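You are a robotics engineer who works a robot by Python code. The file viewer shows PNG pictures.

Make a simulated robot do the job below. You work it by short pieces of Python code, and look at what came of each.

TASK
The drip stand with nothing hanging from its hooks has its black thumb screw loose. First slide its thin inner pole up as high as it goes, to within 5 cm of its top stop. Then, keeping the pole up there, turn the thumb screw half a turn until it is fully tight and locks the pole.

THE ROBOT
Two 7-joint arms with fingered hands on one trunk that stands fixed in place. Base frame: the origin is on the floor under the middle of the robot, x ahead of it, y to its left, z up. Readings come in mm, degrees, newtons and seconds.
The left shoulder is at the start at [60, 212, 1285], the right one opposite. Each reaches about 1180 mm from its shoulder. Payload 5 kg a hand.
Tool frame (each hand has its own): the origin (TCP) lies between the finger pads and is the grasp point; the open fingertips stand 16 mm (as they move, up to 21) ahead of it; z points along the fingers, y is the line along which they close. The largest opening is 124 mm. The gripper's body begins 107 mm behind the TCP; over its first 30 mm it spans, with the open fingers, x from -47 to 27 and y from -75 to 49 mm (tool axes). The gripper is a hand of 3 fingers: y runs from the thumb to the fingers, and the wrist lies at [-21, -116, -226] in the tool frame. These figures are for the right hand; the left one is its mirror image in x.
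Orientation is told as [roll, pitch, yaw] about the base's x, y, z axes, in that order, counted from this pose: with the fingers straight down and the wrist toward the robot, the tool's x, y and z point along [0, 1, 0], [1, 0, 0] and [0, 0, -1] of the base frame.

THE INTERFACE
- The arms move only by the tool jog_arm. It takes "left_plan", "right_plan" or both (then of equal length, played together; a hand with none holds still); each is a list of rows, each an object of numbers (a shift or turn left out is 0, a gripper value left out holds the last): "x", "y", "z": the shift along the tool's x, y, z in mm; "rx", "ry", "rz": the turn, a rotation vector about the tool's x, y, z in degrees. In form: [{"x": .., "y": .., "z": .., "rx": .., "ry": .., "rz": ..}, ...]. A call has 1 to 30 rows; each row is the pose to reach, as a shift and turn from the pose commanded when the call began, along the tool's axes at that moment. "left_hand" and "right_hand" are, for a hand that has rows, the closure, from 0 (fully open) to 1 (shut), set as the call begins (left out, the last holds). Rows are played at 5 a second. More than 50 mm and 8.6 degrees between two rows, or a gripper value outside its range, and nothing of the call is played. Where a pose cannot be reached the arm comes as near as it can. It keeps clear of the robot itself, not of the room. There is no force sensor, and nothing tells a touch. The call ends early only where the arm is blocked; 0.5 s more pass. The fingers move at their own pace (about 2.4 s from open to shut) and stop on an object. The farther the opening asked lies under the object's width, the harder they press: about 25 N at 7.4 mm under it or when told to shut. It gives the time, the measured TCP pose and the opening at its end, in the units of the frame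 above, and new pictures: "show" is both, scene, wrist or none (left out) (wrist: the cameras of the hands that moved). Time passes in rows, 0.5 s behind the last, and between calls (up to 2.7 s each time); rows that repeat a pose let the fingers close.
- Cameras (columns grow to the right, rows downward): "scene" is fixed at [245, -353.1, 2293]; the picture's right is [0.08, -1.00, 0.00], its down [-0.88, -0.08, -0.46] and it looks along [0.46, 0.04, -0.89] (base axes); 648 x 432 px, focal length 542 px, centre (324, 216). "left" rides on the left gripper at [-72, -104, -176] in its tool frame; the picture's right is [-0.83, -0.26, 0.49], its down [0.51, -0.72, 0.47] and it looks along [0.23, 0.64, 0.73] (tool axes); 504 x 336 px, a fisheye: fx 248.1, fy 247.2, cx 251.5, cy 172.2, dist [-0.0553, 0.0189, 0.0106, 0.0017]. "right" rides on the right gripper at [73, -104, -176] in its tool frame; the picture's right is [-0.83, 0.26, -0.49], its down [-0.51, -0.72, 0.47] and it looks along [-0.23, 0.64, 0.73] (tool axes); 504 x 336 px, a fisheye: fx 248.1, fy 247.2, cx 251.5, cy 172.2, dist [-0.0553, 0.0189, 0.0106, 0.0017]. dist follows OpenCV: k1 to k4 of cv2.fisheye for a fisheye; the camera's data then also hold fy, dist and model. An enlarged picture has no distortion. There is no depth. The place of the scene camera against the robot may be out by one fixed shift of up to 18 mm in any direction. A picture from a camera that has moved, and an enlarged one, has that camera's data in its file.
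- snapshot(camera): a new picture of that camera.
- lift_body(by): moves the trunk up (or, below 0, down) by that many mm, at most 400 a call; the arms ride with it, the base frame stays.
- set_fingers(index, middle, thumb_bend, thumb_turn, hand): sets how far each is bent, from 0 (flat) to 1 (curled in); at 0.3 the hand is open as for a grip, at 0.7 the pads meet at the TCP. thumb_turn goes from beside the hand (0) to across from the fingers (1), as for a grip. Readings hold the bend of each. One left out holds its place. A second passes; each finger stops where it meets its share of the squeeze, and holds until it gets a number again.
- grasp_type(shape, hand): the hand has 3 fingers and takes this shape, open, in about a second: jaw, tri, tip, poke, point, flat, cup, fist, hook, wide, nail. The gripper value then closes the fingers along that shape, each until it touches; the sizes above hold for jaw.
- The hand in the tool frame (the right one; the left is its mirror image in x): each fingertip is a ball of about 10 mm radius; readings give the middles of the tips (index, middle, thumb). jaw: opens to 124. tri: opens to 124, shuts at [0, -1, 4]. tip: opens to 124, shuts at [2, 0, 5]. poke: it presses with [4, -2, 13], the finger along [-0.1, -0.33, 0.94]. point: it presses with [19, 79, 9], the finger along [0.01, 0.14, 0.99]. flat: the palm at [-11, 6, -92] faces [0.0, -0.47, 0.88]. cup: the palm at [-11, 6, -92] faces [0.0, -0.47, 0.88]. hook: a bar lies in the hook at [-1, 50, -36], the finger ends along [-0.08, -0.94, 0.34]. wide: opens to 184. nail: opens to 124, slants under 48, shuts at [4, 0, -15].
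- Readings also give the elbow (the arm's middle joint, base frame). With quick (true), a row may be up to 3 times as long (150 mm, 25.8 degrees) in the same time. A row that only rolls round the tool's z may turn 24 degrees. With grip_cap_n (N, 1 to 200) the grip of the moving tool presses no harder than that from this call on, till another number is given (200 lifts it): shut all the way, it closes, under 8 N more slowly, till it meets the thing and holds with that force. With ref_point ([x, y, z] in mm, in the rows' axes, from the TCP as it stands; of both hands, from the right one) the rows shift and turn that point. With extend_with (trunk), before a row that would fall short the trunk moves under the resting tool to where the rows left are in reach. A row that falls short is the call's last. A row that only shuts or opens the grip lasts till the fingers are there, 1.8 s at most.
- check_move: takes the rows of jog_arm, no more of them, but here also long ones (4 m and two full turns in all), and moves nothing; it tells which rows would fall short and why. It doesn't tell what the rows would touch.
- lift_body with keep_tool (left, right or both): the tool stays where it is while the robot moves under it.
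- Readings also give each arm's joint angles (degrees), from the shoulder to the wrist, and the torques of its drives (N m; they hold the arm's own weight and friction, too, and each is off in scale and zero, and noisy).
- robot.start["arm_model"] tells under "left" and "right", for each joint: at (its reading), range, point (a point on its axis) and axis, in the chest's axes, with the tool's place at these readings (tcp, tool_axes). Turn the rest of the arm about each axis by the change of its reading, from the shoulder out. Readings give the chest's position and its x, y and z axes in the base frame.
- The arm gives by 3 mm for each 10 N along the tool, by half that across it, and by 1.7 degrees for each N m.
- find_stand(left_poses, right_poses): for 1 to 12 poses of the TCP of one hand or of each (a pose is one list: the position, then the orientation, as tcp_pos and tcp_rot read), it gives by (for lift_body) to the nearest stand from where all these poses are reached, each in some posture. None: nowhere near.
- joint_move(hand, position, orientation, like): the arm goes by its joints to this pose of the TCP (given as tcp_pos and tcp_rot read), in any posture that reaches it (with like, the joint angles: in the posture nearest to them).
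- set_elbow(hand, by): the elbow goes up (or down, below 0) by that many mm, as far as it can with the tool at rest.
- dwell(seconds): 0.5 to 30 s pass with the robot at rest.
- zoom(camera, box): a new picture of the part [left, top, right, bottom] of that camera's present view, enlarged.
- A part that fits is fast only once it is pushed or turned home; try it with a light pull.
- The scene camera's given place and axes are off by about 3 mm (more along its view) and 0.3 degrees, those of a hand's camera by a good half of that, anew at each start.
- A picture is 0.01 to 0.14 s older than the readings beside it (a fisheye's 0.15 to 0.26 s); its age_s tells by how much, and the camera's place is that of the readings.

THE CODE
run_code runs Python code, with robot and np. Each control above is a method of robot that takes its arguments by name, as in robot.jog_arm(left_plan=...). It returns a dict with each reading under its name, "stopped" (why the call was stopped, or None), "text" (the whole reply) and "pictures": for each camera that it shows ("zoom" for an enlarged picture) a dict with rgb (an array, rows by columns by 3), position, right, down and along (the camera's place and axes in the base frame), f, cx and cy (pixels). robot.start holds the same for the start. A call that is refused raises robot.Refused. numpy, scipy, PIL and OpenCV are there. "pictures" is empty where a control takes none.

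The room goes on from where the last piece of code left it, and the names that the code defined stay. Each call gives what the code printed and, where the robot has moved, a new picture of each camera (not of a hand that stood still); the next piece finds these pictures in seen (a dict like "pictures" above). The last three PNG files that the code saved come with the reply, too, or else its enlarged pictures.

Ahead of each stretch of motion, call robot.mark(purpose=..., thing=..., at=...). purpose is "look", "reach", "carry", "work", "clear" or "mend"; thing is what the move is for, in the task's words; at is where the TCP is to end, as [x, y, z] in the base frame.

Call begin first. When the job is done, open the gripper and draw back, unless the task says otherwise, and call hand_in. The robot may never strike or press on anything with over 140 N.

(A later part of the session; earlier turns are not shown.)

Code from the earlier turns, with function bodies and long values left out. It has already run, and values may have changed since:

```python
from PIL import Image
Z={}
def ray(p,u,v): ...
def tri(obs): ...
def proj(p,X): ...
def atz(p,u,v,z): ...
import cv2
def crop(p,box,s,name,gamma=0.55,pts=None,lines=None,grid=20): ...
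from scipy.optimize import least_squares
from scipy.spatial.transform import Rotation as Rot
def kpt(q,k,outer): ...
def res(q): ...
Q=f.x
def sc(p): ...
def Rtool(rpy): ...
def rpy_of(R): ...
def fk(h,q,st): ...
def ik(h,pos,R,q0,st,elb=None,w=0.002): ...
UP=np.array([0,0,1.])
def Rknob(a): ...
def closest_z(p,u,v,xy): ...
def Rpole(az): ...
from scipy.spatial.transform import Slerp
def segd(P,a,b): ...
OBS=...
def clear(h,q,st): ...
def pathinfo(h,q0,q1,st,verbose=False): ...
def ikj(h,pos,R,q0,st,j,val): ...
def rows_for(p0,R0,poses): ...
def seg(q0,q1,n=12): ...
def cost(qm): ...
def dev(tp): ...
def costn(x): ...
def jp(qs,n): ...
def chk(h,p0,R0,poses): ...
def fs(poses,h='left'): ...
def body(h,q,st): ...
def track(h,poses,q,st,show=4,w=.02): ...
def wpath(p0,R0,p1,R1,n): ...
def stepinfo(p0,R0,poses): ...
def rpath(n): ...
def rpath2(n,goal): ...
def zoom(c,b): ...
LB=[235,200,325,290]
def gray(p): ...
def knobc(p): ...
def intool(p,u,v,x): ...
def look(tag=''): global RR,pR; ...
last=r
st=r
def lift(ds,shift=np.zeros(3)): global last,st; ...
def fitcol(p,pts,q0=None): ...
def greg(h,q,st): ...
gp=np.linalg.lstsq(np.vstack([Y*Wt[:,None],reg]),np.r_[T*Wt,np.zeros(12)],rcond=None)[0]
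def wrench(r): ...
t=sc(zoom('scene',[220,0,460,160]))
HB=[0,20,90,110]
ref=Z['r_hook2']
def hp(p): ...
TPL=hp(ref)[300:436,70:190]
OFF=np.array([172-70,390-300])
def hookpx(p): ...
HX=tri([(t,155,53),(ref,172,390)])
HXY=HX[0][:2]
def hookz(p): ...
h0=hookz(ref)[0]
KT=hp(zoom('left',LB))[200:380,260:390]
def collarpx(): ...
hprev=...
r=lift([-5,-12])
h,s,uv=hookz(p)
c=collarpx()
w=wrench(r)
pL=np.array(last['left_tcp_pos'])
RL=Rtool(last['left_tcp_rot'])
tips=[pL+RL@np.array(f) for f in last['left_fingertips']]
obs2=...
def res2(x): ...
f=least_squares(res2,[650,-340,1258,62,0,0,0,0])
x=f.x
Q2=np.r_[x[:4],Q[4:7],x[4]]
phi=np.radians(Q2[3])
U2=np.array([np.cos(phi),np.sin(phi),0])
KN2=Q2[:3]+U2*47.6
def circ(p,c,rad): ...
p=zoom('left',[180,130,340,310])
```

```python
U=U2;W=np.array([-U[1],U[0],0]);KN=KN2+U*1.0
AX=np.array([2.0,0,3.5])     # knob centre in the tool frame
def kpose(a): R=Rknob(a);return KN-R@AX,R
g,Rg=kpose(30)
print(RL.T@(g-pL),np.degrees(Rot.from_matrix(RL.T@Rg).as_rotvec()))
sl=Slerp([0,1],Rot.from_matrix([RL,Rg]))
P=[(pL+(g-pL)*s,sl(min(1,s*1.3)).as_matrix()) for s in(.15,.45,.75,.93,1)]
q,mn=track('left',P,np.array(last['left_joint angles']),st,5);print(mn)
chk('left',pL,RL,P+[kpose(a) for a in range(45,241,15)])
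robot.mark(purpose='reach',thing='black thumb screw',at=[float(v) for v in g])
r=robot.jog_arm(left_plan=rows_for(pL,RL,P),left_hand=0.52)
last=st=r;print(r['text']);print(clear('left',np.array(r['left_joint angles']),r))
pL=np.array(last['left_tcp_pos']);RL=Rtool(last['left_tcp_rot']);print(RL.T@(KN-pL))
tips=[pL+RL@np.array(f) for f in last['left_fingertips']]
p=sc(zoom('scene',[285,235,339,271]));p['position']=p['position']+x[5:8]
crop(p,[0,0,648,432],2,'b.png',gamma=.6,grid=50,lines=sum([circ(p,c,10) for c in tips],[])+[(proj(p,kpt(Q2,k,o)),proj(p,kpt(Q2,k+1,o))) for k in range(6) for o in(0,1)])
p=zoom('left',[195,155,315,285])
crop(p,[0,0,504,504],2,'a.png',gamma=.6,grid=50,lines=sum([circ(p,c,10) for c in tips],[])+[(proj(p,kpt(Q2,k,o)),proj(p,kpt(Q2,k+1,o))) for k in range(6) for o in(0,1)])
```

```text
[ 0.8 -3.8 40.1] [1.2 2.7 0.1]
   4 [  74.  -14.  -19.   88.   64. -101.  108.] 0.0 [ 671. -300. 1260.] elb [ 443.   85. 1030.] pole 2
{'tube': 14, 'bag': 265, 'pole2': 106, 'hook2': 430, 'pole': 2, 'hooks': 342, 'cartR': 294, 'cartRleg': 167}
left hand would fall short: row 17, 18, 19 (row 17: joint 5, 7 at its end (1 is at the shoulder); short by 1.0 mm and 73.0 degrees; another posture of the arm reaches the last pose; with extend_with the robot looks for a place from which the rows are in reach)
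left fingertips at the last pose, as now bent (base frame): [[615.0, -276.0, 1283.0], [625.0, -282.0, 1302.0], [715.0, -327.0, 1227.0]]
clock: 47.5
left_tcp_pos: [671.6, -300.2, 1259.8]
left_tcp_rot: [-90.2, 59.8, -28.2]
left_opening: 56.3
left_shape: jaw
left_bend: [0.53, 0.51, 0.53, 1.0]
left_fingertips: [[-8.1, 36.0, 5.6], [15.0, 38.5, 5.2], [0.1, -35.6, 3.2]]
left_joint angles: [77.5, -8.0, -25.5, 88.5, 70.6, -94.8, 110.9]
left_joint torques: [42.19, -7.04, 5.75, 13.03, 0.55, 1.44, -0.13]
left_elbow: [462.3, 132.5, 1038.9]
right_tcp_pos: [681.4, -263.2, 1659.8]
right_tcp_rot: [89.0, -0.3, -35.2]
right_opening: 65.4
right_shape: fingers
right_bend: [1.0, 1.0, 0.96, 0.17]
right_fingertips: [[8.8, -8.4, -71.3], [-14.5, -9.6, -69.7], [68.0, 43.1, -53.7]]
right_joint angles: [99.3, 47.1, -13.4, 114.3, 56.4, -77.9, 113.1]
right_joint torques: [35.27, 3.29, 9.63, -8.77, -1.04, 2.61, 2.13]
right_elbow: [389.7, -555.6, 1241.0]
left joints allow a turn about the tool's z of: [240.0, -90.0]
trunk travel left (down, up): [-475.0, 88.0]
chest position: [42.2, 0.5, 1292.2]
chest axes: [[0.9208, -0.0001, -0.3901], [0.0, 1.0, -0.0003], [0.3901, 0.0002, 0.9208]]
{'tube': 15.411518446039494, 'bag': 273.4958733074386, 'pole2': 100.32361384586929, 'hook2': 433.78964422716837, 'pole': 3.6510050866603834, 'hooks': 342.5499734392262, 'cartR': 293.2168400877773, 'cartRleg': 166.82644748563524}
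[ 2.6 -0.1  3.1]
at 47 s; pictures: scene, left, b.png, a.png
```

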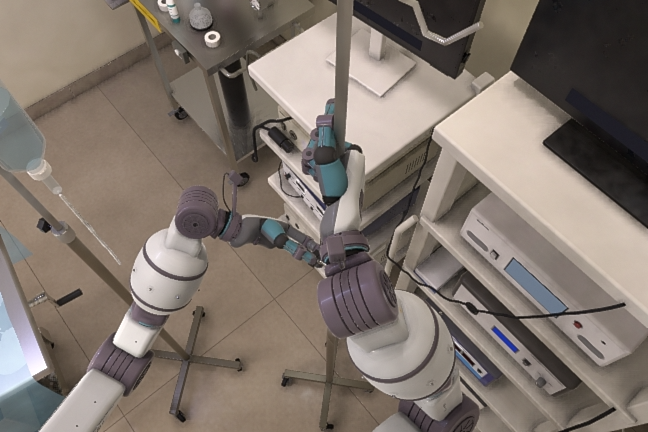

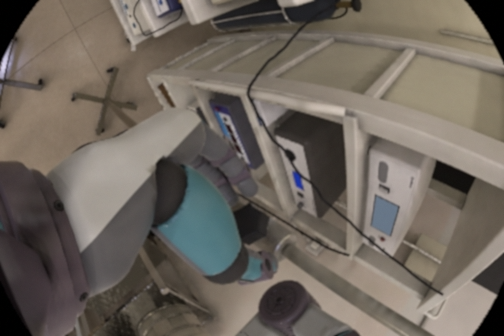

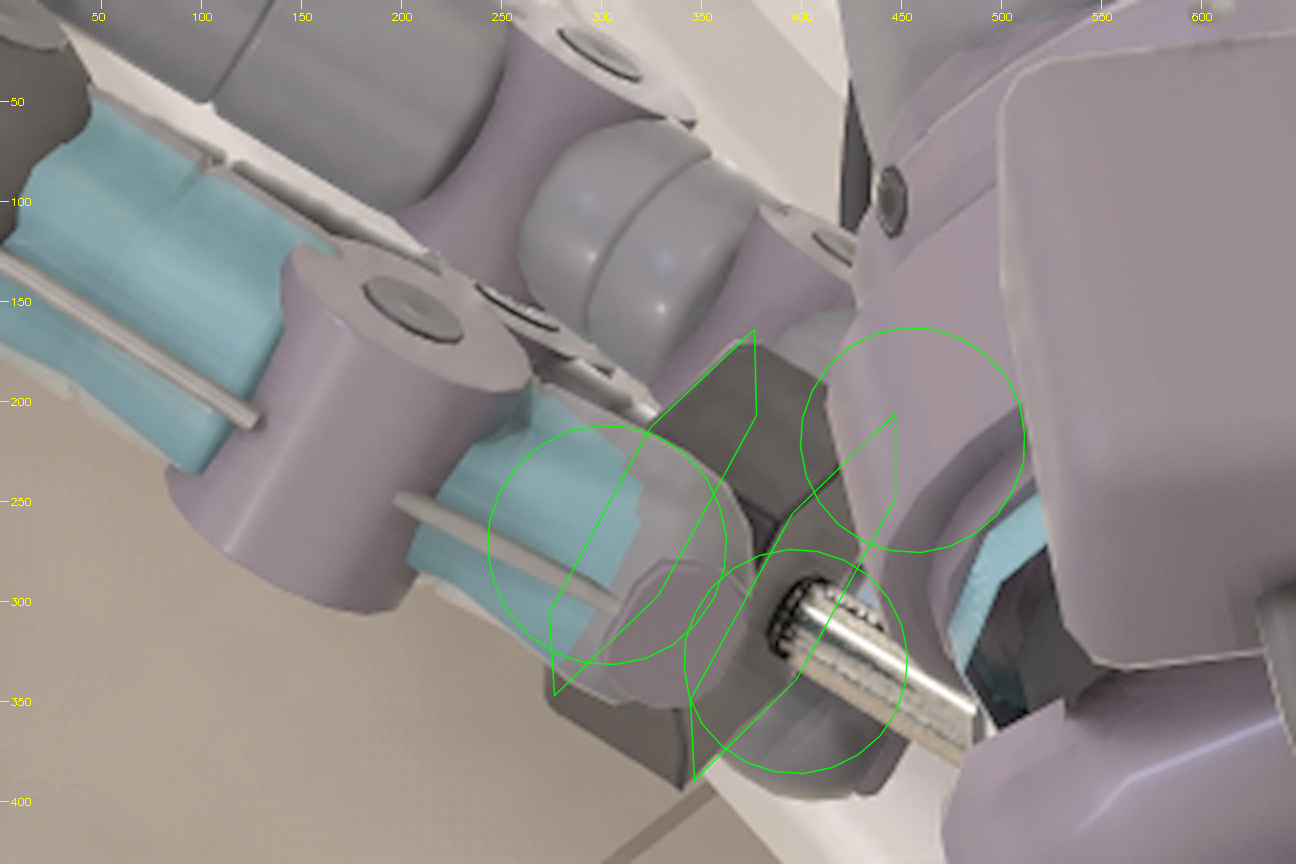

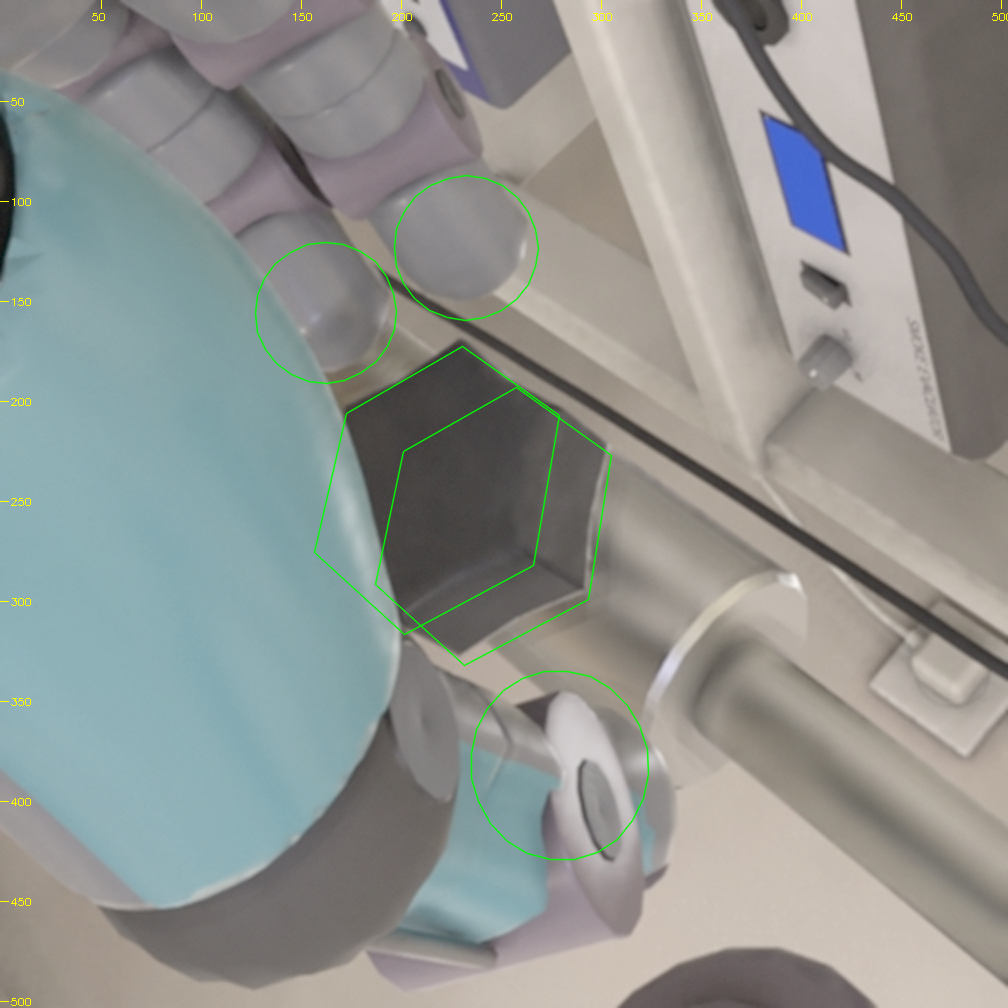

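```python
KB=[205,175,305,275]
def status(r,name='a.png'):
    for k in('clock','left_tcp_pos','left_tcp_rot','left_opening','left_fingertips','left_joint angles','left_joint torques','left_elbow','right_tcp_pos','right_tcp_rot','stopped'): print(k,r[k])
    R=Rtool(r['left_tcp_rot']);y=-R[:,1];print('hand angle',round(np.degrees(np.arctan2(y@W,y@UP))%360-30,1))
    c=clear('left',np.array(r['left_joint angles']),r);print({k:round(c[k]) for k in('tube','pole2')},'right load',wrench(r))
    h,s,uv=hookz(zoom('right',HB));print('pole rise',round(h-h0+124,1),round(s,2))
    p=zoom('left',KB);crop(p,[0,0,504,504],2,name,gamma=.6,grid=50);return p
robot.mark(purpose='reach',thing='black thumb screw',at=last['left_tcp_pos'])
r=robot.jog_arm(left_plan=[{'z':0.0}],left_hand=1.0);last=st=r
Z['k0']=status(r,'a.png')
REF=[2.3,0.,3.]
if 22<r['left_opening']<38:
    robot.mark(purpose='work',thing='black thumb screw',at=last['left_tcp_pos'])
    r=robot.jog_arm(left_plan=[{'rz':float(a)} for a in (5,13,21,29)],ref_point=REF) if False else r
chkrows=[{'rz':float(a)} for a in range(15,211,15)]
print(robot.check_move(left_plan=chkrows)['text'])
```

```text
clock 49.6
left_tcp_pos [671.9, -300.4, 1259.9]
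left_tcp_rot [-90.1, 59.9, -28.2]
left_opening 25.0
left_fingertips [[-8.1, 19.7, 4.5], [16.5, 20.4, 4.1], [0.1, -24.2, 3.0]]
left_joint angles [77.6, -8.1, -25.5, 88.5, 70.6, -94.8, 110.9]
left_joint torques [42.31, -6.91, 5.64, 13.33, 0.68, 1.36, -0.14]
left_elbow [462.3, 132.5, 1038.9]
right_tcp_pos [681.5, -263.1, 1659.9]
right_tcp_rot [88.9, -0.2, -35.3]
stopped None
hand angle 0.1
{'tube': 15, 'pole2': 101} right load [ 7.3 -0.4 13.6  1.8  2.1  0.1]
pole rise 199.9 0.96
every row is in reach
left fingertips at the last pose, as now bent (base frame): [[650.0, -295.0, 1264.0], [661.0, -300.0, 1285.0], [688.0, -313.0, 1249.0]]
at 50 s; pictures: scene, left, a.png
```

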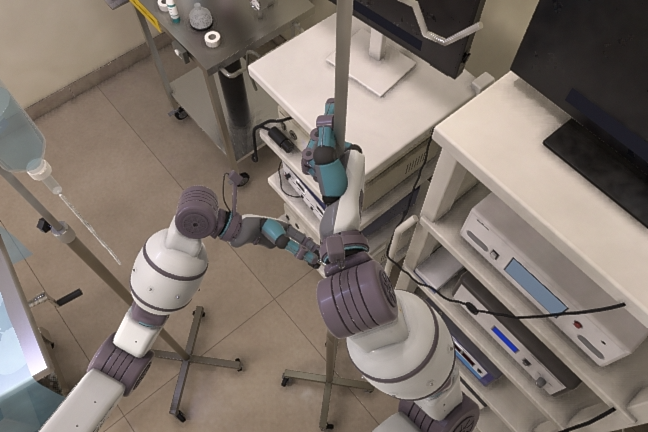

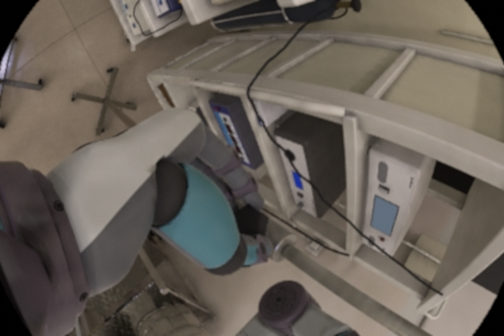

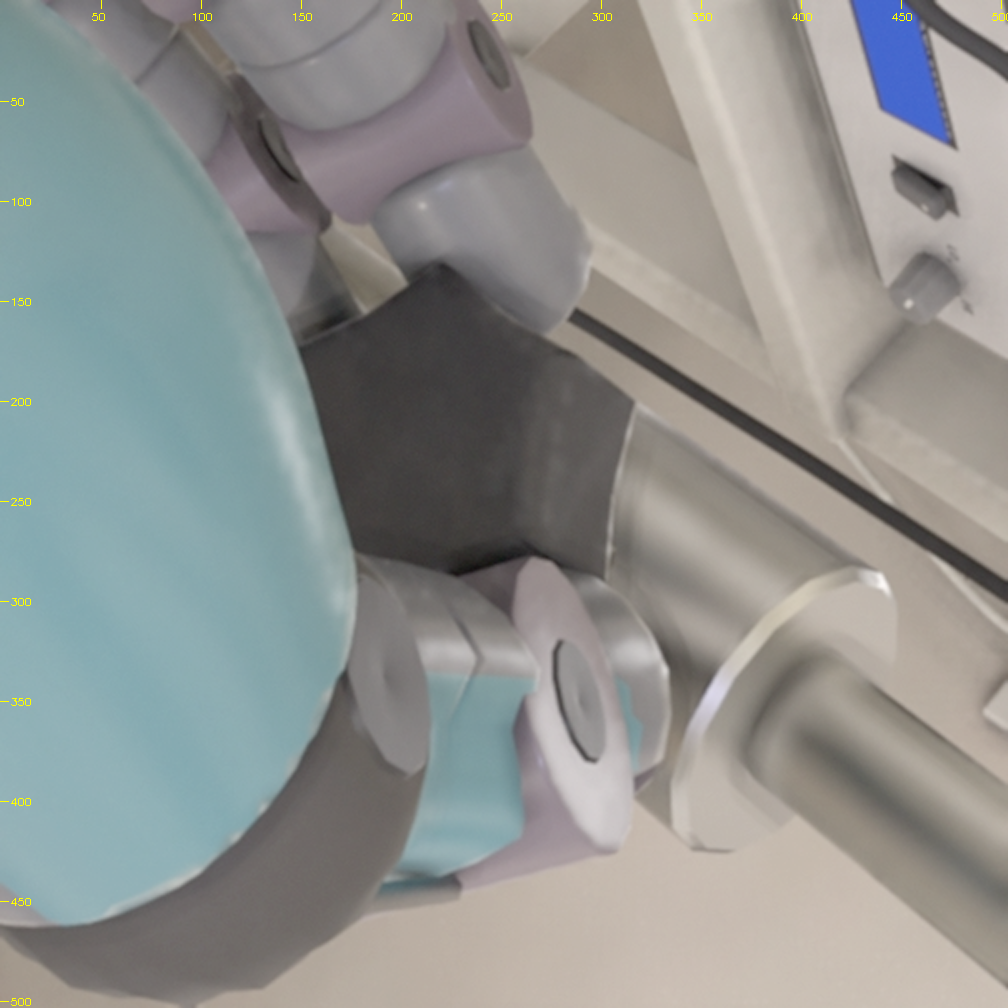

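```python
REF=[3.,-1.,3.]
robot.mark(purpose='work',thing='black thumb screw',at=last['left_tcp_pos'])
try:
    r=robot.jog_arm(left_plan=[{'rz':float(a)} for a in (5,15,27,40,53,66,79,90)],ref_point=REF)
except robot.Refused as e:
    print(e);r=robot.jog_arm(left_plan=[{'rz':float(a)} for a in np.linspace(0,90,12)[1:]],ref_point=REF)
last=st=r
Z['k1']=status(r,'a.png')
```

```text
clock 51.7
left_tcp_pos [669.1, -297.5, 1263.5]
left_tcp_rot [-90.0, -29.8, -27.9]
left_opening 22.3
left_fingertips [[-8.1, 19.7, 4.5], [15.8, 19.2, 5.2], [0.1, -24.2, 3.0]]
left_joint angles [66.6, 0.6, -34.9, 91.1, 103.8, -40.0, 9.6]
left_joint torques [39.95, -7.82, 8.91, 16.84, 1.27, 1.27, 0.31]
left_elbow [412.0, 197.4, 956.2]
right_tcp_pos [681.5, -264.3, 1660.2]
right_tcp_rot [89.1, -0.2, -35.3]
stopped None
hand angle 89.8
{'tube': 99, 'pole2': 85} right load [ 5.5  0.6 10.6  1.7  1.6  0. ]
pole rise 201.6 0.95
at 52 s; pictures: scene, left, a.png
```

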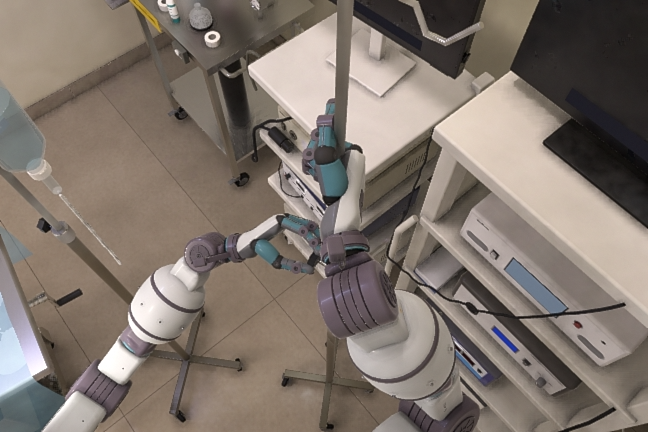

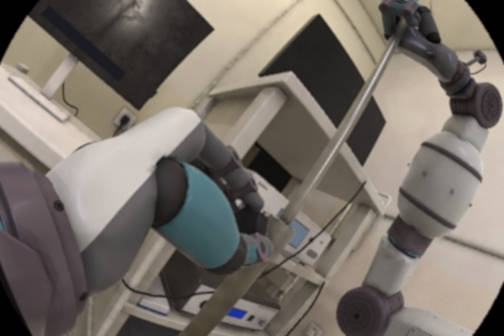

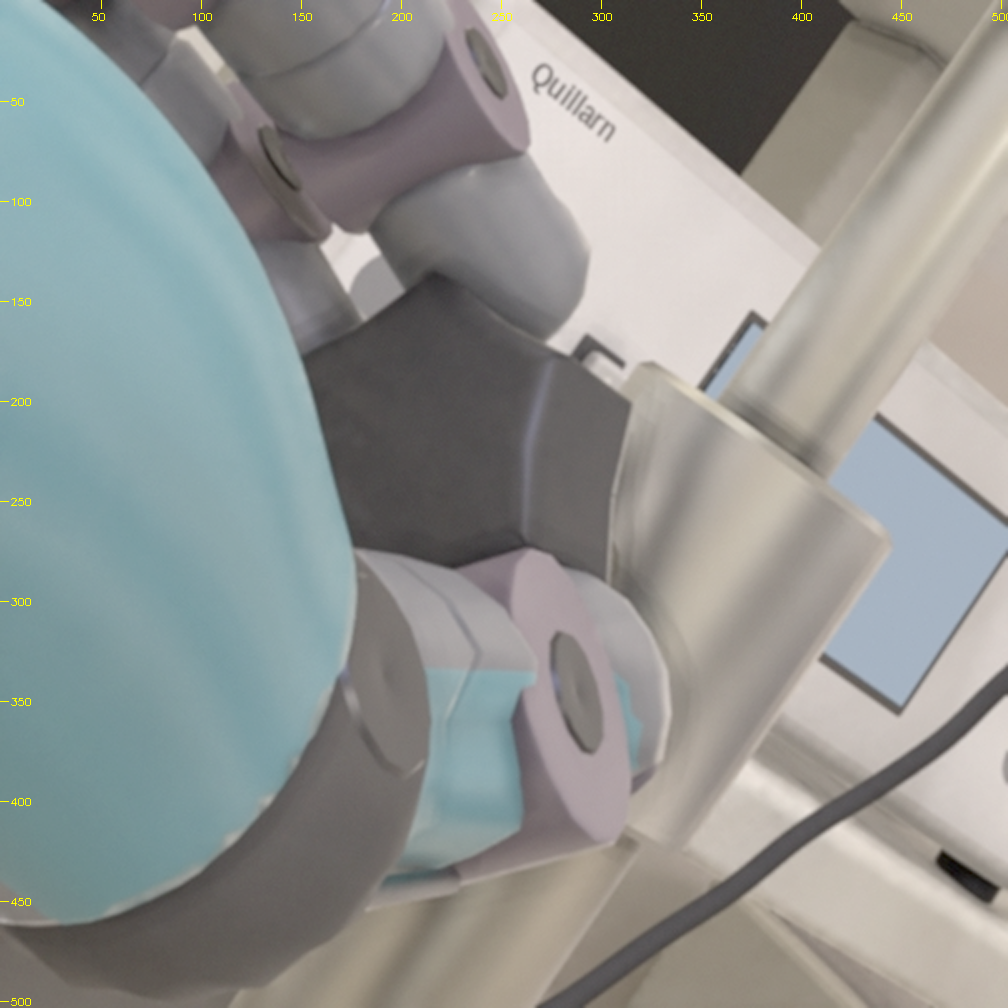

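```python
r=robot.jog_arm(left_plan=[{'rz':float(a)} for a in (7,19,32,45,57,68,78,85,90)],ref_point=REF)
last=st=r
Z['k2']=status(r,'a.png')
def lwrench(r):
    q=np.array(r['left_joint angles']);d=np.array(r['left_joint torques'])-greg('left',q,r)@gp[:5]
    p,R,P,A=fk('left',q,r)
    return d[4:].round(2),(A[4:]@R[:,2]).round(2)
np.set_printoptions(precision=2);print(lwrench(r))
```

```text
clock 54.0
left_tcp_pos [666.2, -297.3, 1259.5]
left_tcp_rot [90.7, -59.6, 151.6]
left_opening 21.2
left_fingertips [[-7.8, 18.6, 5.0], [16.3, 17.8, 3.1], [-0.8, -24.2, 3.3]]
left_joint angles [86.1, -6.6, -46.0, 51.3, 161.1, -90.0, -110.4]
left_joint torques [47.9, -6.69, 8.65, 14.91, 1.72, -0.11, 0.42]
left_elbow [492.1, 128.4, 1094.9]
right_tcp_pos [681.0, -264.2, 1660.1]
right_tcp_rot [88.8, 0.2, -35.5]
stopped None
hand angle 180.4
{'tube': 86, 'pole2': 77} right load [ 8.4 -0.8 10.8  1.6  1.3  0.1]
pole rise 199.3 0.95
(array([-0.27, -0.77,  0.26]), array([-0.21, -0.56, -0.8 ]))
at 54 s; pictures: scene, left, a.png
```

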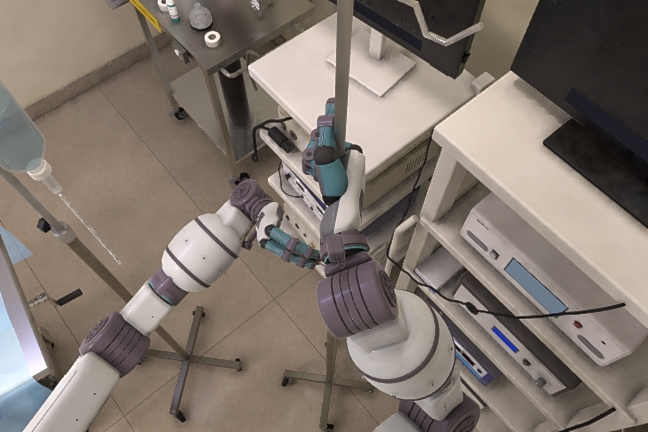

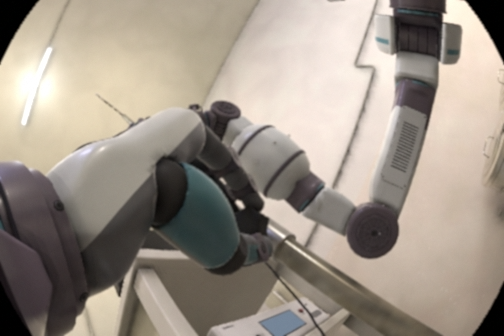

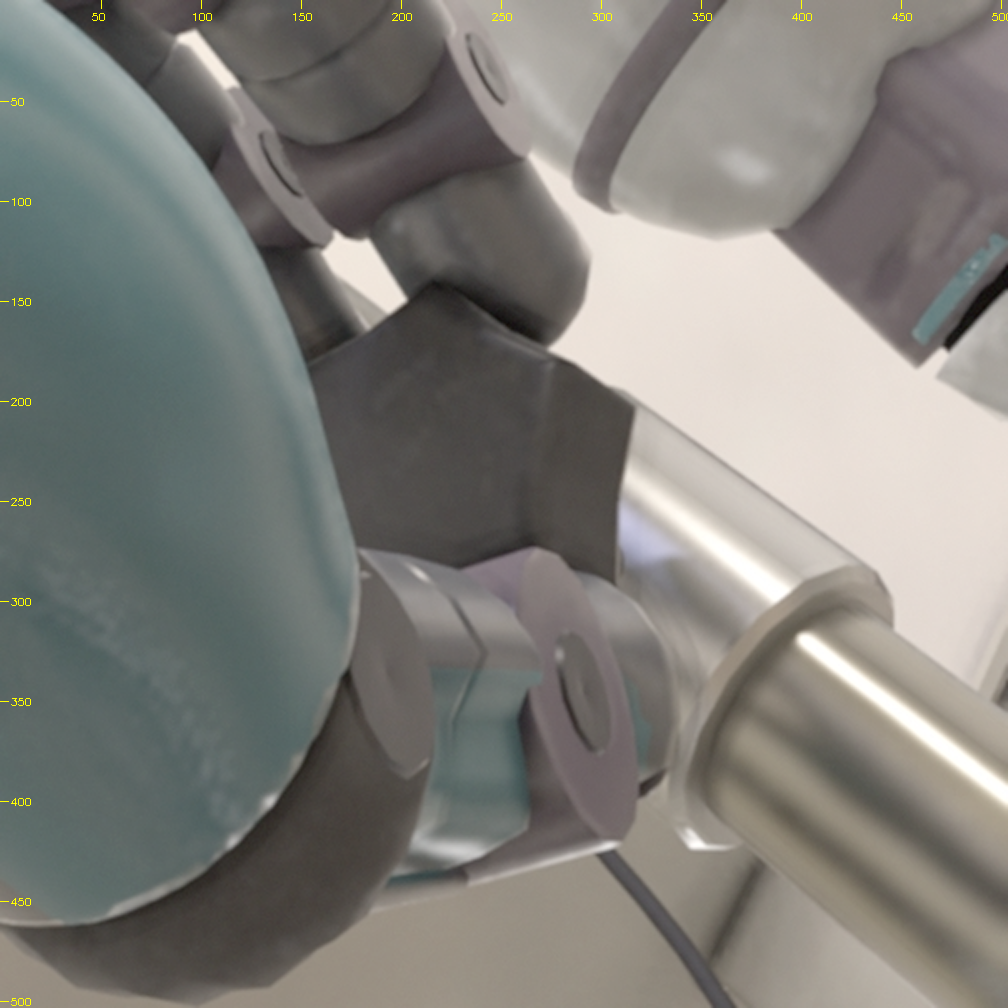

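```python
print(robot.check_move(left_plan=[{'rz':float(a)} for a in (4,8,12,18,24)])['text'])
r=robot.jog_arm(left_plan=[{'rz':float(a)} for a in (4,8,12)],ref_point=REF)
last=st=r
Z['k3']=status(r,'a.png');print(lwrench(r))
```

```text
every row is in reach
left fingertips at the last pose, as now bent (base frame): [[645.0, -293.0, 1265.0], [659.0, -299.0, 1283.0], [681.0, -309.0, 1244.0]]
clock 54.9
left_tcp_pos [666.2, -297.3, 1259.4]
left_tcp_rot [90.4, -48.6, 151.8]
left_opening 21.7
left_fingertips [[-7.8, 18.6, 5.0], [15.5, 17.6, 4.9], [-2.9, -24.8, 2.2]]
left_joint angles [90.3, -7.3, -49.9, 46.2, 163.0, -97.2, -121.6]
left_joint torques [46.42, -5.22, 8.89, 14.19, 1.39, 0.55, 0.32]
left_elbow [502.9, 124.9, 1126.9]
right_tcp_pos [681.0, -263.4, 1659.7]
right_tcp_rot [89.1, -0.2, -35.4]
stopped None
hand angle 191.4
{'tube': 66, 'pole2': 75} right load [ 2.29 -0.04  5.75  2.05  0.91 -0.01]
pole rise 200.1 0.95
(array([-0.67, -0.16,  0.15]), array([-0.21, -0.51, -0.8 ]))
at 55 s; pictures: scene, left, a.png
```

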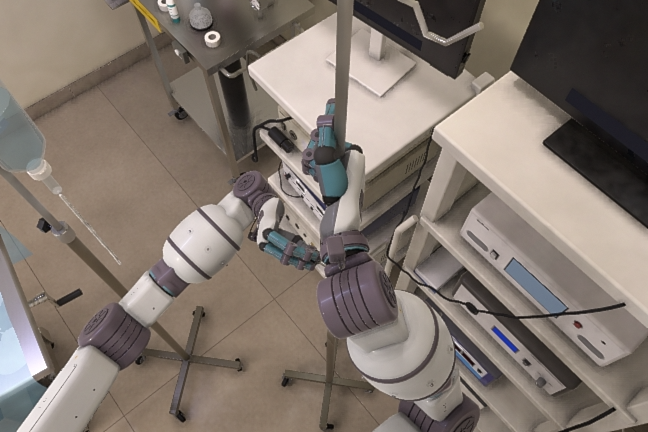

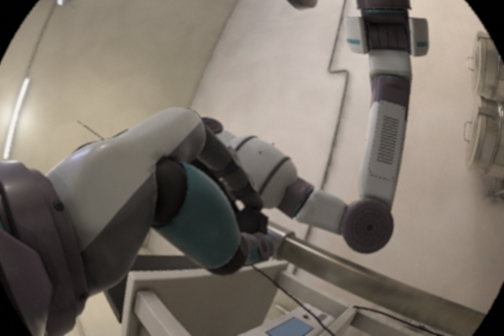

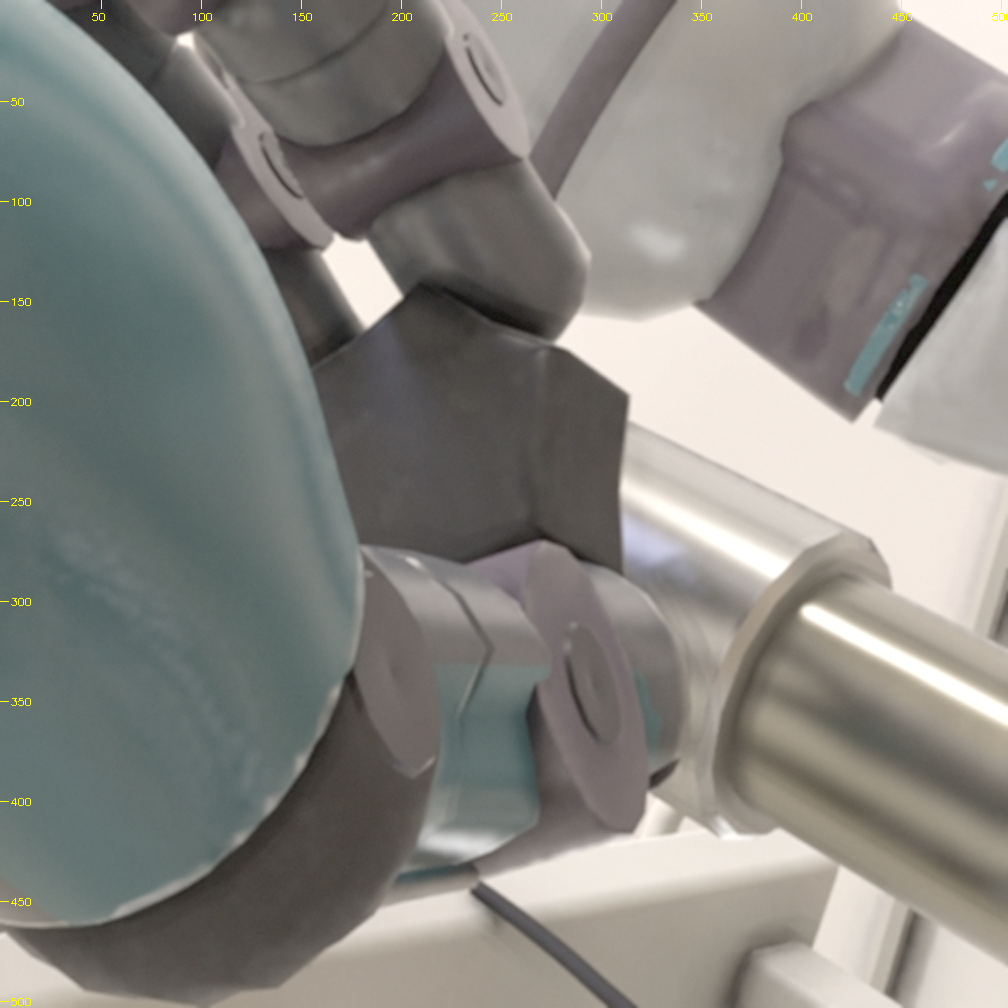

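```python
ims=[]
for n in('k0','k1','k2','k3'):
    im=(Z[n]['rgb'][110:300,140:330]/255.)**.55*255
    im=cv2.resize(im.astype(np.uint8),None,fx=3,fy=3,interpolation=cv2.INTER_CUBIC)
    for u in range(160,330,20): cv2.line(im,((u-140)*3+1,0),((u-140)*3+1,8),(255,255,0),1);cv2.putText(im,str(u),((u-140)*3-10,20),0,.35,(255,255,0),1)
    for v in range(120,300,20): cv2.line(im,(0,(v-110)*3+1),(8,(v-110)*3+1),(255,255,0),1);cv2.putText(im,str(v),(10,(v-110)*3+5),0,.35,(255,255,0),1)
    ims.append(im)
Image.fromarray(np.vstack([np.hstack(ims[:2]),np.hstack(ims[2:])])).save('a.png')
p=sc(zoom('scene',[285,235,339,275]));crop(p,[0,0,648,432],2,'b.png',gamma=.6,grid=50)
```

```text
at 55 s; pictures: a.png, b.png
```

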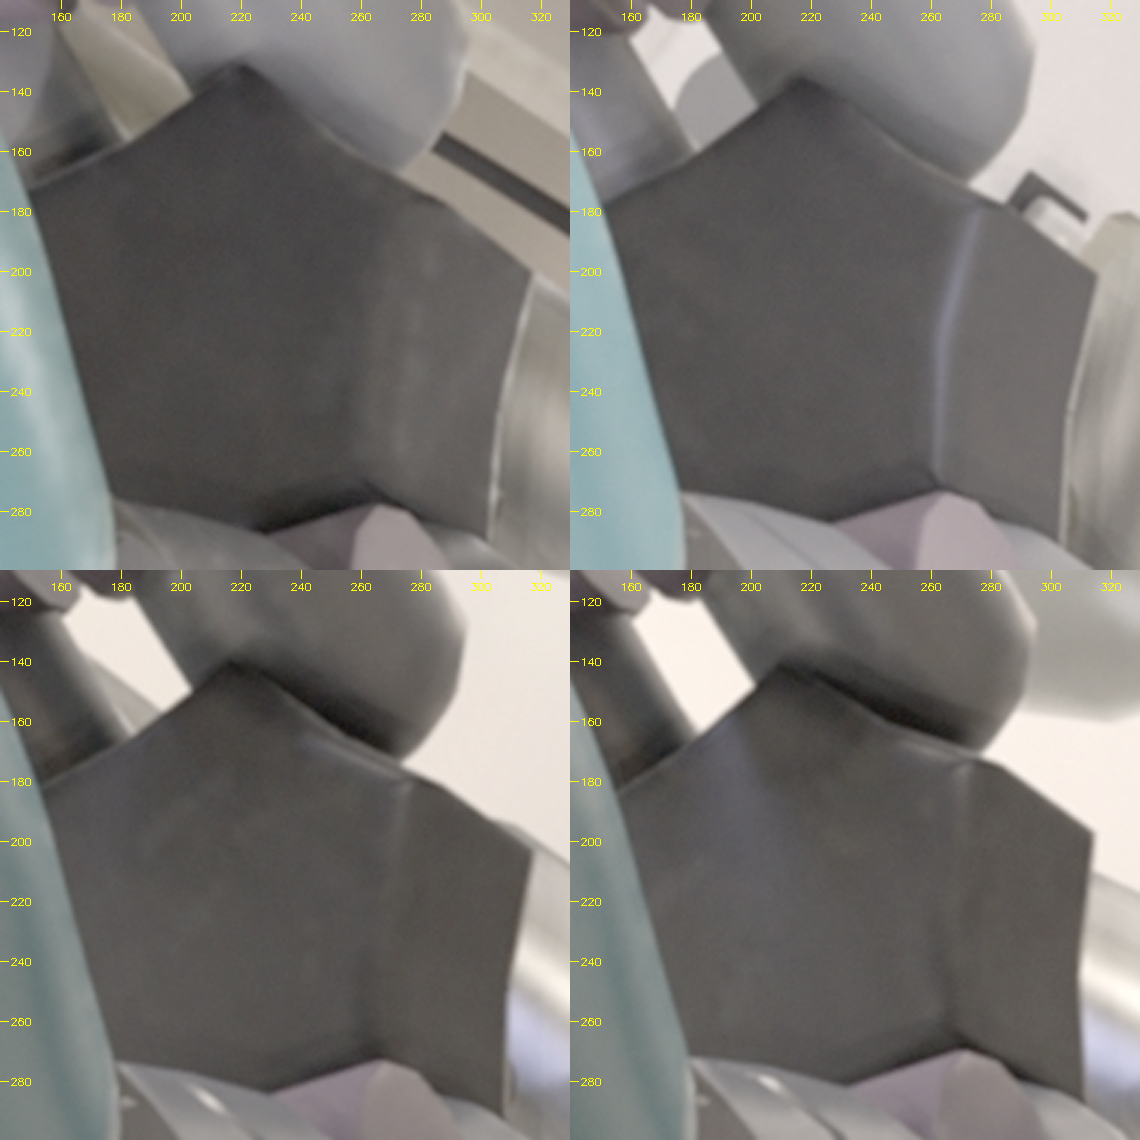

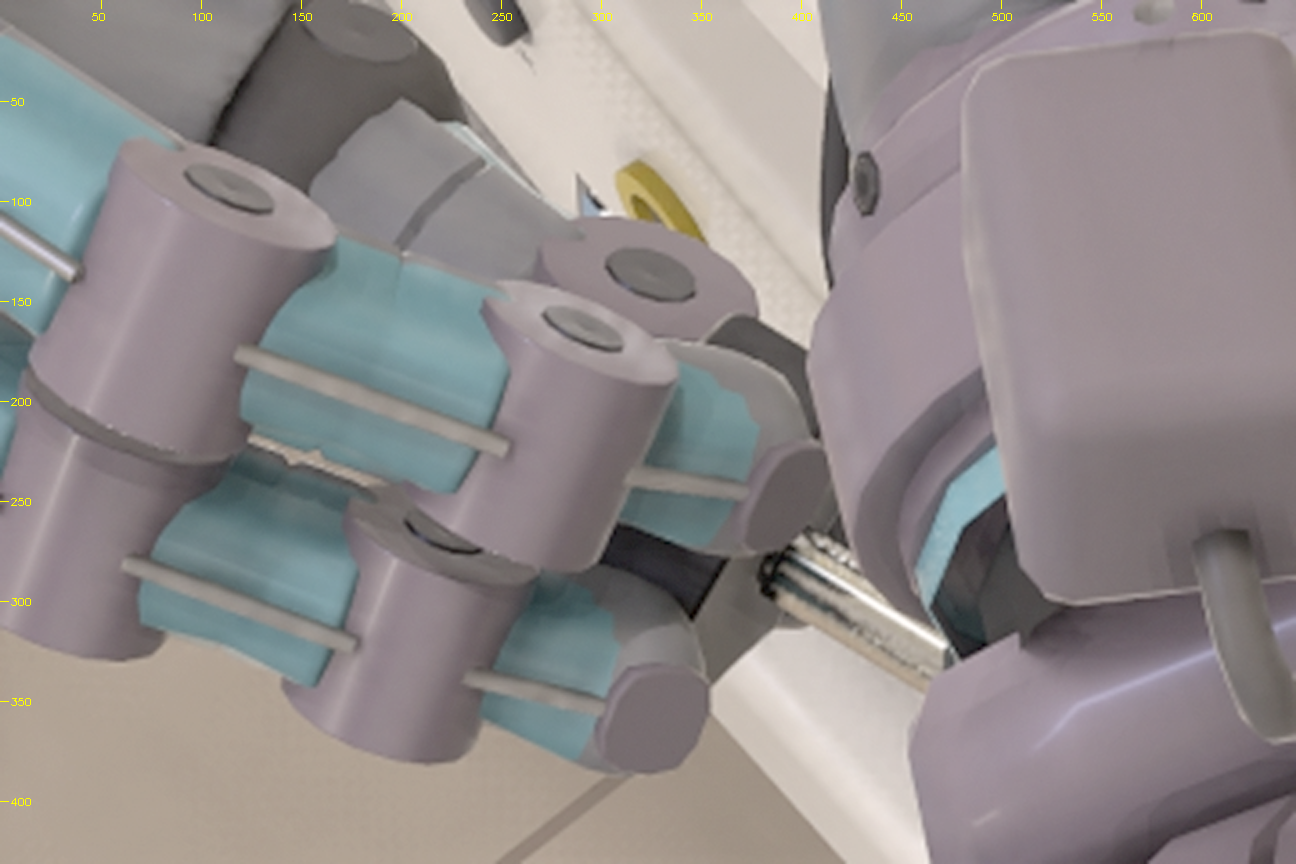

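```python
r=robot.jog_arm(left_plan=[{'rz':float(a)} for a in (4,8)],ref_point=REF)
last=st=r
Z['k4']=status(r,'c.png');print(lwrench(r))
def panel(ns):
    ims=[]
    for n in ns:
        im=(Z[n]['rgb'][110:300,140:330]/255.)**.55*255
        im=cv2.resize(im.astype(np.uint8),None,fx=3,fy=3,interpolation=cv2.INTER_CUBIC)
        for u in range(160,330,20): cv2.line(im,((u-140)*3+1,0),((u-140)*3+1,8),(255,255,0),1);cv2.putText(im,str(u),((u-140)*3-10,20),0,.35,(255,255,0),1)
        for v in range(120,300,20): cv2.line(im,(0,(v-110)*3+1),(8,(v-110)*3+1),(255,255,0),1);cv2.putText(im,str(v),(10,(v-110)*3+5),0,.35,(255,255,0),1)
        ims.append(im)
    Image.fromarray(np.hstack(ims)).save('a.png')
panel(['k3','k4'])
p=sc(zoom('scene',[285,235,339,275]));crop(p,[0,0,648,432],2,'b.png',gamma=.6,grid=50)
```

```text
clock 55.6
left_tcp_pos [666.0, -296.9, 1257.8]
left_tcp_rot [90.2, -40.6, 151.8]
left_opening 21.4
left_fingertips [[-7.3, 18.0, 3.8], [17.0, 19.3, 3.9], [-4.6, -24.2, 3.7]]
left_joint angles [93.0, -7.8, -52.4, 43.3, 163.1, -101.7, -129.4]
left_joint torques [49.89, -5.41, 9.17, 13.56, 1.64, 1.23, 0.05]
left_elbow [507.0, 119.1, 1146.6]
right_tcp_pos [681.2, -265.3, 1658.7]
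right_tcp_rot [89.0, -0.1, -35.2]
stopped None
hand angle 199.4
{'tube': 51, 'pole2': 76} right load [ 4.6   3.06 10.97  1.66  1.67 -0.03]
pole rise 203.5 0.91
(array([-0.46,  0.52, -0.12]), array([-0.21, -0.46, -0.8 ]))
at 56 s; pictures: scene, left, c.png, a.png, b.png
```

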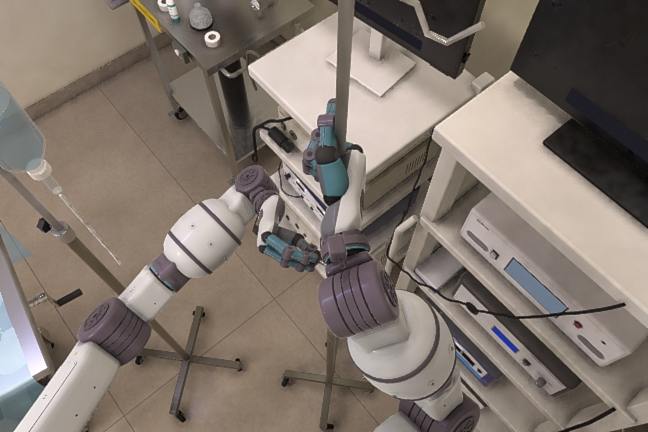

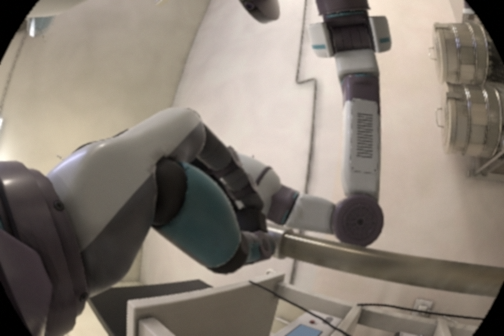

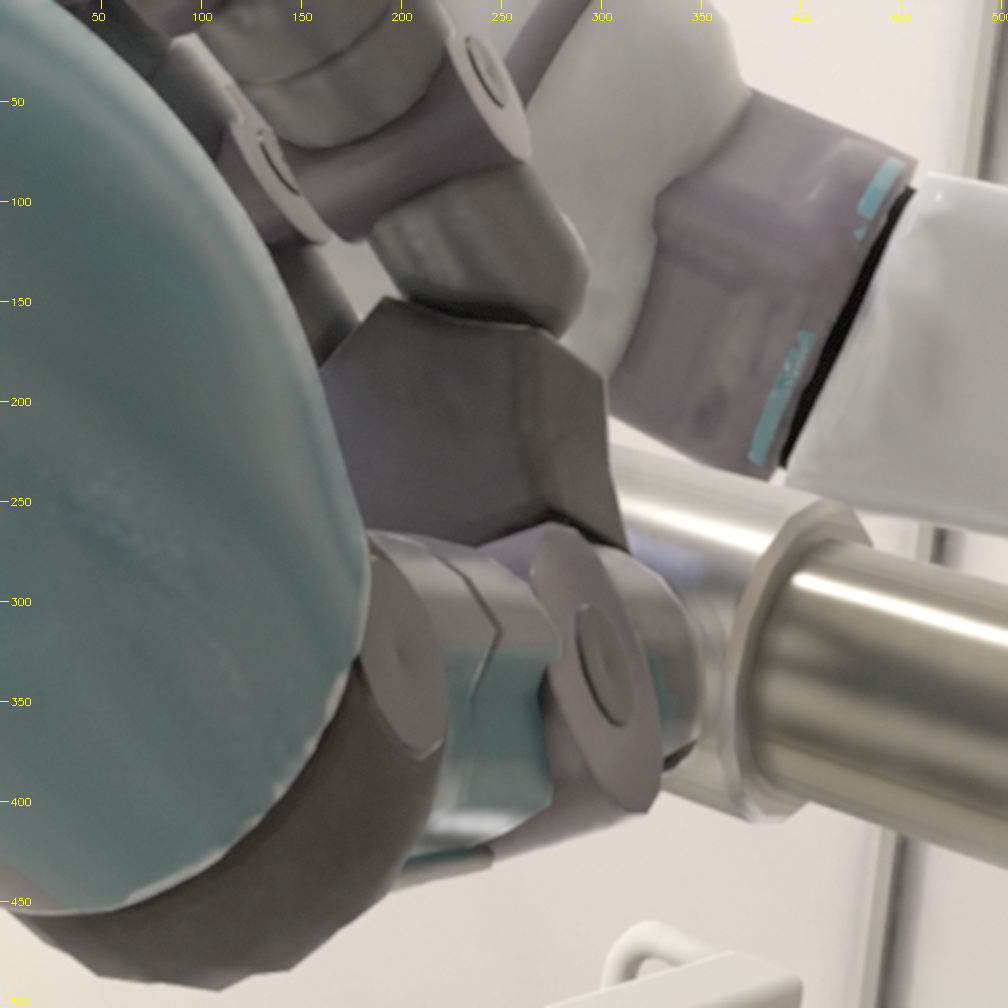

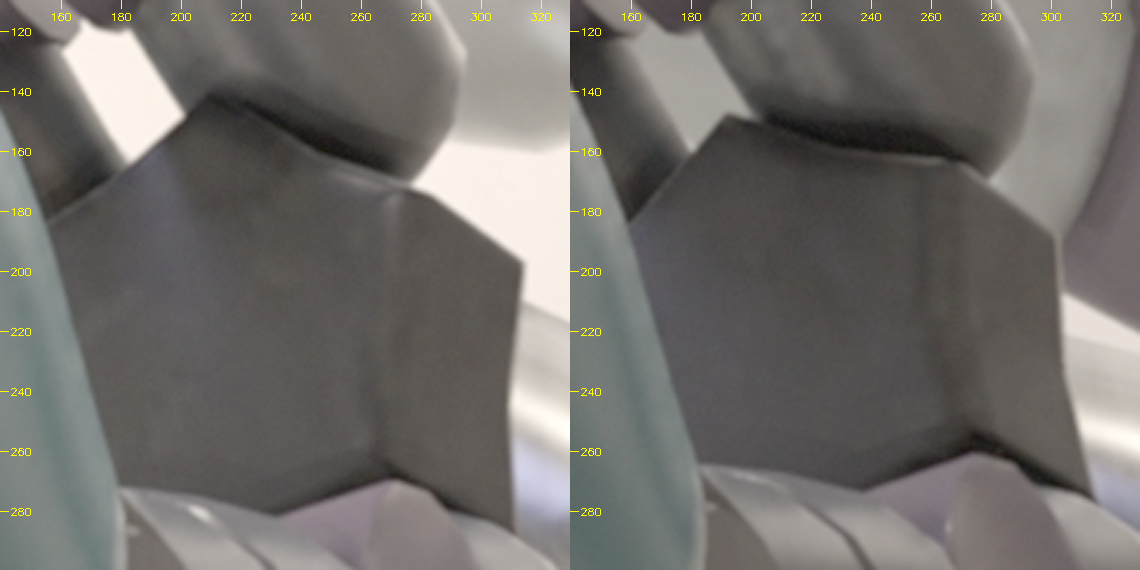

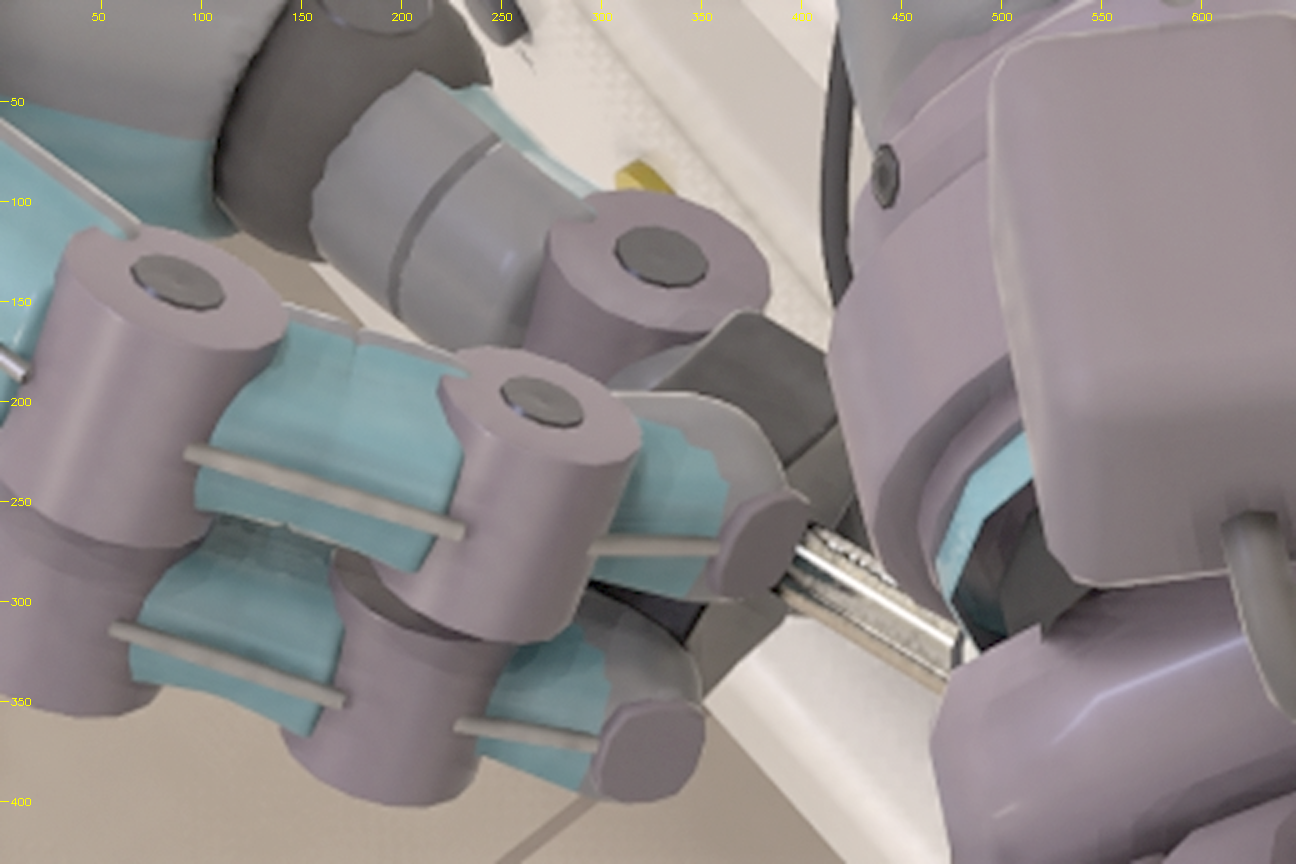

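```python
np.set_printoptions(precision=1)
pL=np.array(last['left_tcp_pos']);RL=Rtool(last['left_tcp_rot']);qc=np.array(last['left_joint angles'])
OBS['pole']=([645,-345,0],[645,-345,1975],14);OBS['hooks']=([712,-228,1965],[580,-462,1965],22)
def lret(n,end,aend):
    o=[(pL,RL)]*3
    for t in np.linspace(0,1,n+1)[1:]:
        s=t*t*(3-2*t)*.6+t*.4;c1=pL+U*55;c2=pL+U*60+np.array([-25,0,-15])
        p=(1-s)**3*pL+3*(1-s)**2*s*c1+3*(1-s)*s*s*c2+s**3*end
        b=np.clip((t-.2)/.8,0,1);b=b*b*(3-2*b)*.3+b*.7
        o.append((p,RL@Rot.from_rotvec([0,0,-np.radians(229.4-aend)*b]).as_matrix()))
    return o
for end,aend in [(np.array([560,-250,1170.]),160),(np.array([540,-260,1200.]),160),(np.array([560,-250,1170.]),190)]:
    P=lret(14,end,aend);print(end,aend,stepinfo(pL,RL,P))
    for j3 in(-30,-45,-60):
        q=qc.copy();mn={}
        for i,(p,R) in enumerate(P):
            q,e=ikj('left',p,R,q,st,2,qc[2]+(j3-qc[2])*min(1,i/8));c=clear('left',q,st)
            for k in('tube','pole2'): mn[k]=min(mn.get(k,1e9),round(c[k]))
        print('  ',j3,q.round(0),round(e,1),mn,'end',{k:round(c[k]) for k in('tube','pole2','pole')})
```

```text
[ 560. -250. 1170.] 160 (np.float64(21.381126306181294), np.float64(7.117594068877552))
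   -30 [ 50.  -2. -30.  94. 129. -58. -51.] 0.0 {'tube': 51, 'pole2': 76} end {'tube': 191, 'pole2': 136, 'pole': 62}
   -45 [ 59.  10. -45.  94. 151. -49. -66.] 0.0 {'tube': 51, 'pole2': 47} end {'tube': 191, 'pole2': 91, 'pole': 62}
   -60 [ 65.  14. -53.  94. 164. -46. -75.] 0.4 {'tube': 46, 'pole2': 39} end {'tube': 183, 'pole2': 70, 'pole': 62}
[ 540. -260. 1200.] 160 (np.float64(22.083069666415444), np.float64(7.117594068877552))
   -30 [ 50.  -3. -30.  98. 125. -56. -47.] 0.0 {'tube': 51, 'pole2': 76} end {'tube': 172, 'pole2': 153, 'pole': 69}
   -45 [ 59.   9. -45.  98. 148. -45. -62.] 0.0 {'tube': 51, 'pole2': 49} end {'tube': 172, 'pole2': 104, 'pole': 69}
   -60 [ 66.  14. -54.  98. 164. -41. -74.] 0.3 {'tube': 46, 'pole2': 41} end {'tube': 165, 'pole2': 79, 'pole': 69}
[ 560. -250. 1170.] 190 (np.float64(21.381126306181294), np.float64(4.040824298469385))
   -30 [ 57.  -5. -30.  83. 138. -77. -81.] 0.0 {'tube': 51, 'pole2': 76} end {'tube': 206, 'pole2': 127, 'pole': 89}
   -45 [ 64.   5. -45.  83. 156. -70. -93.] 0.0 {'tube': 51, 'pole2': 52} end {'tube': 181, 'pole2': 81, 'pole': 89}
   -60 [ 68.   9. -52.  83. 164. -68. -99.] 0.5 {'tube': 46, 'pole2': 42} end {'tube': 167, 'pole2': 62, 'pole': 89}
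at 56 s; pictures: none, as the robot has not moved
```

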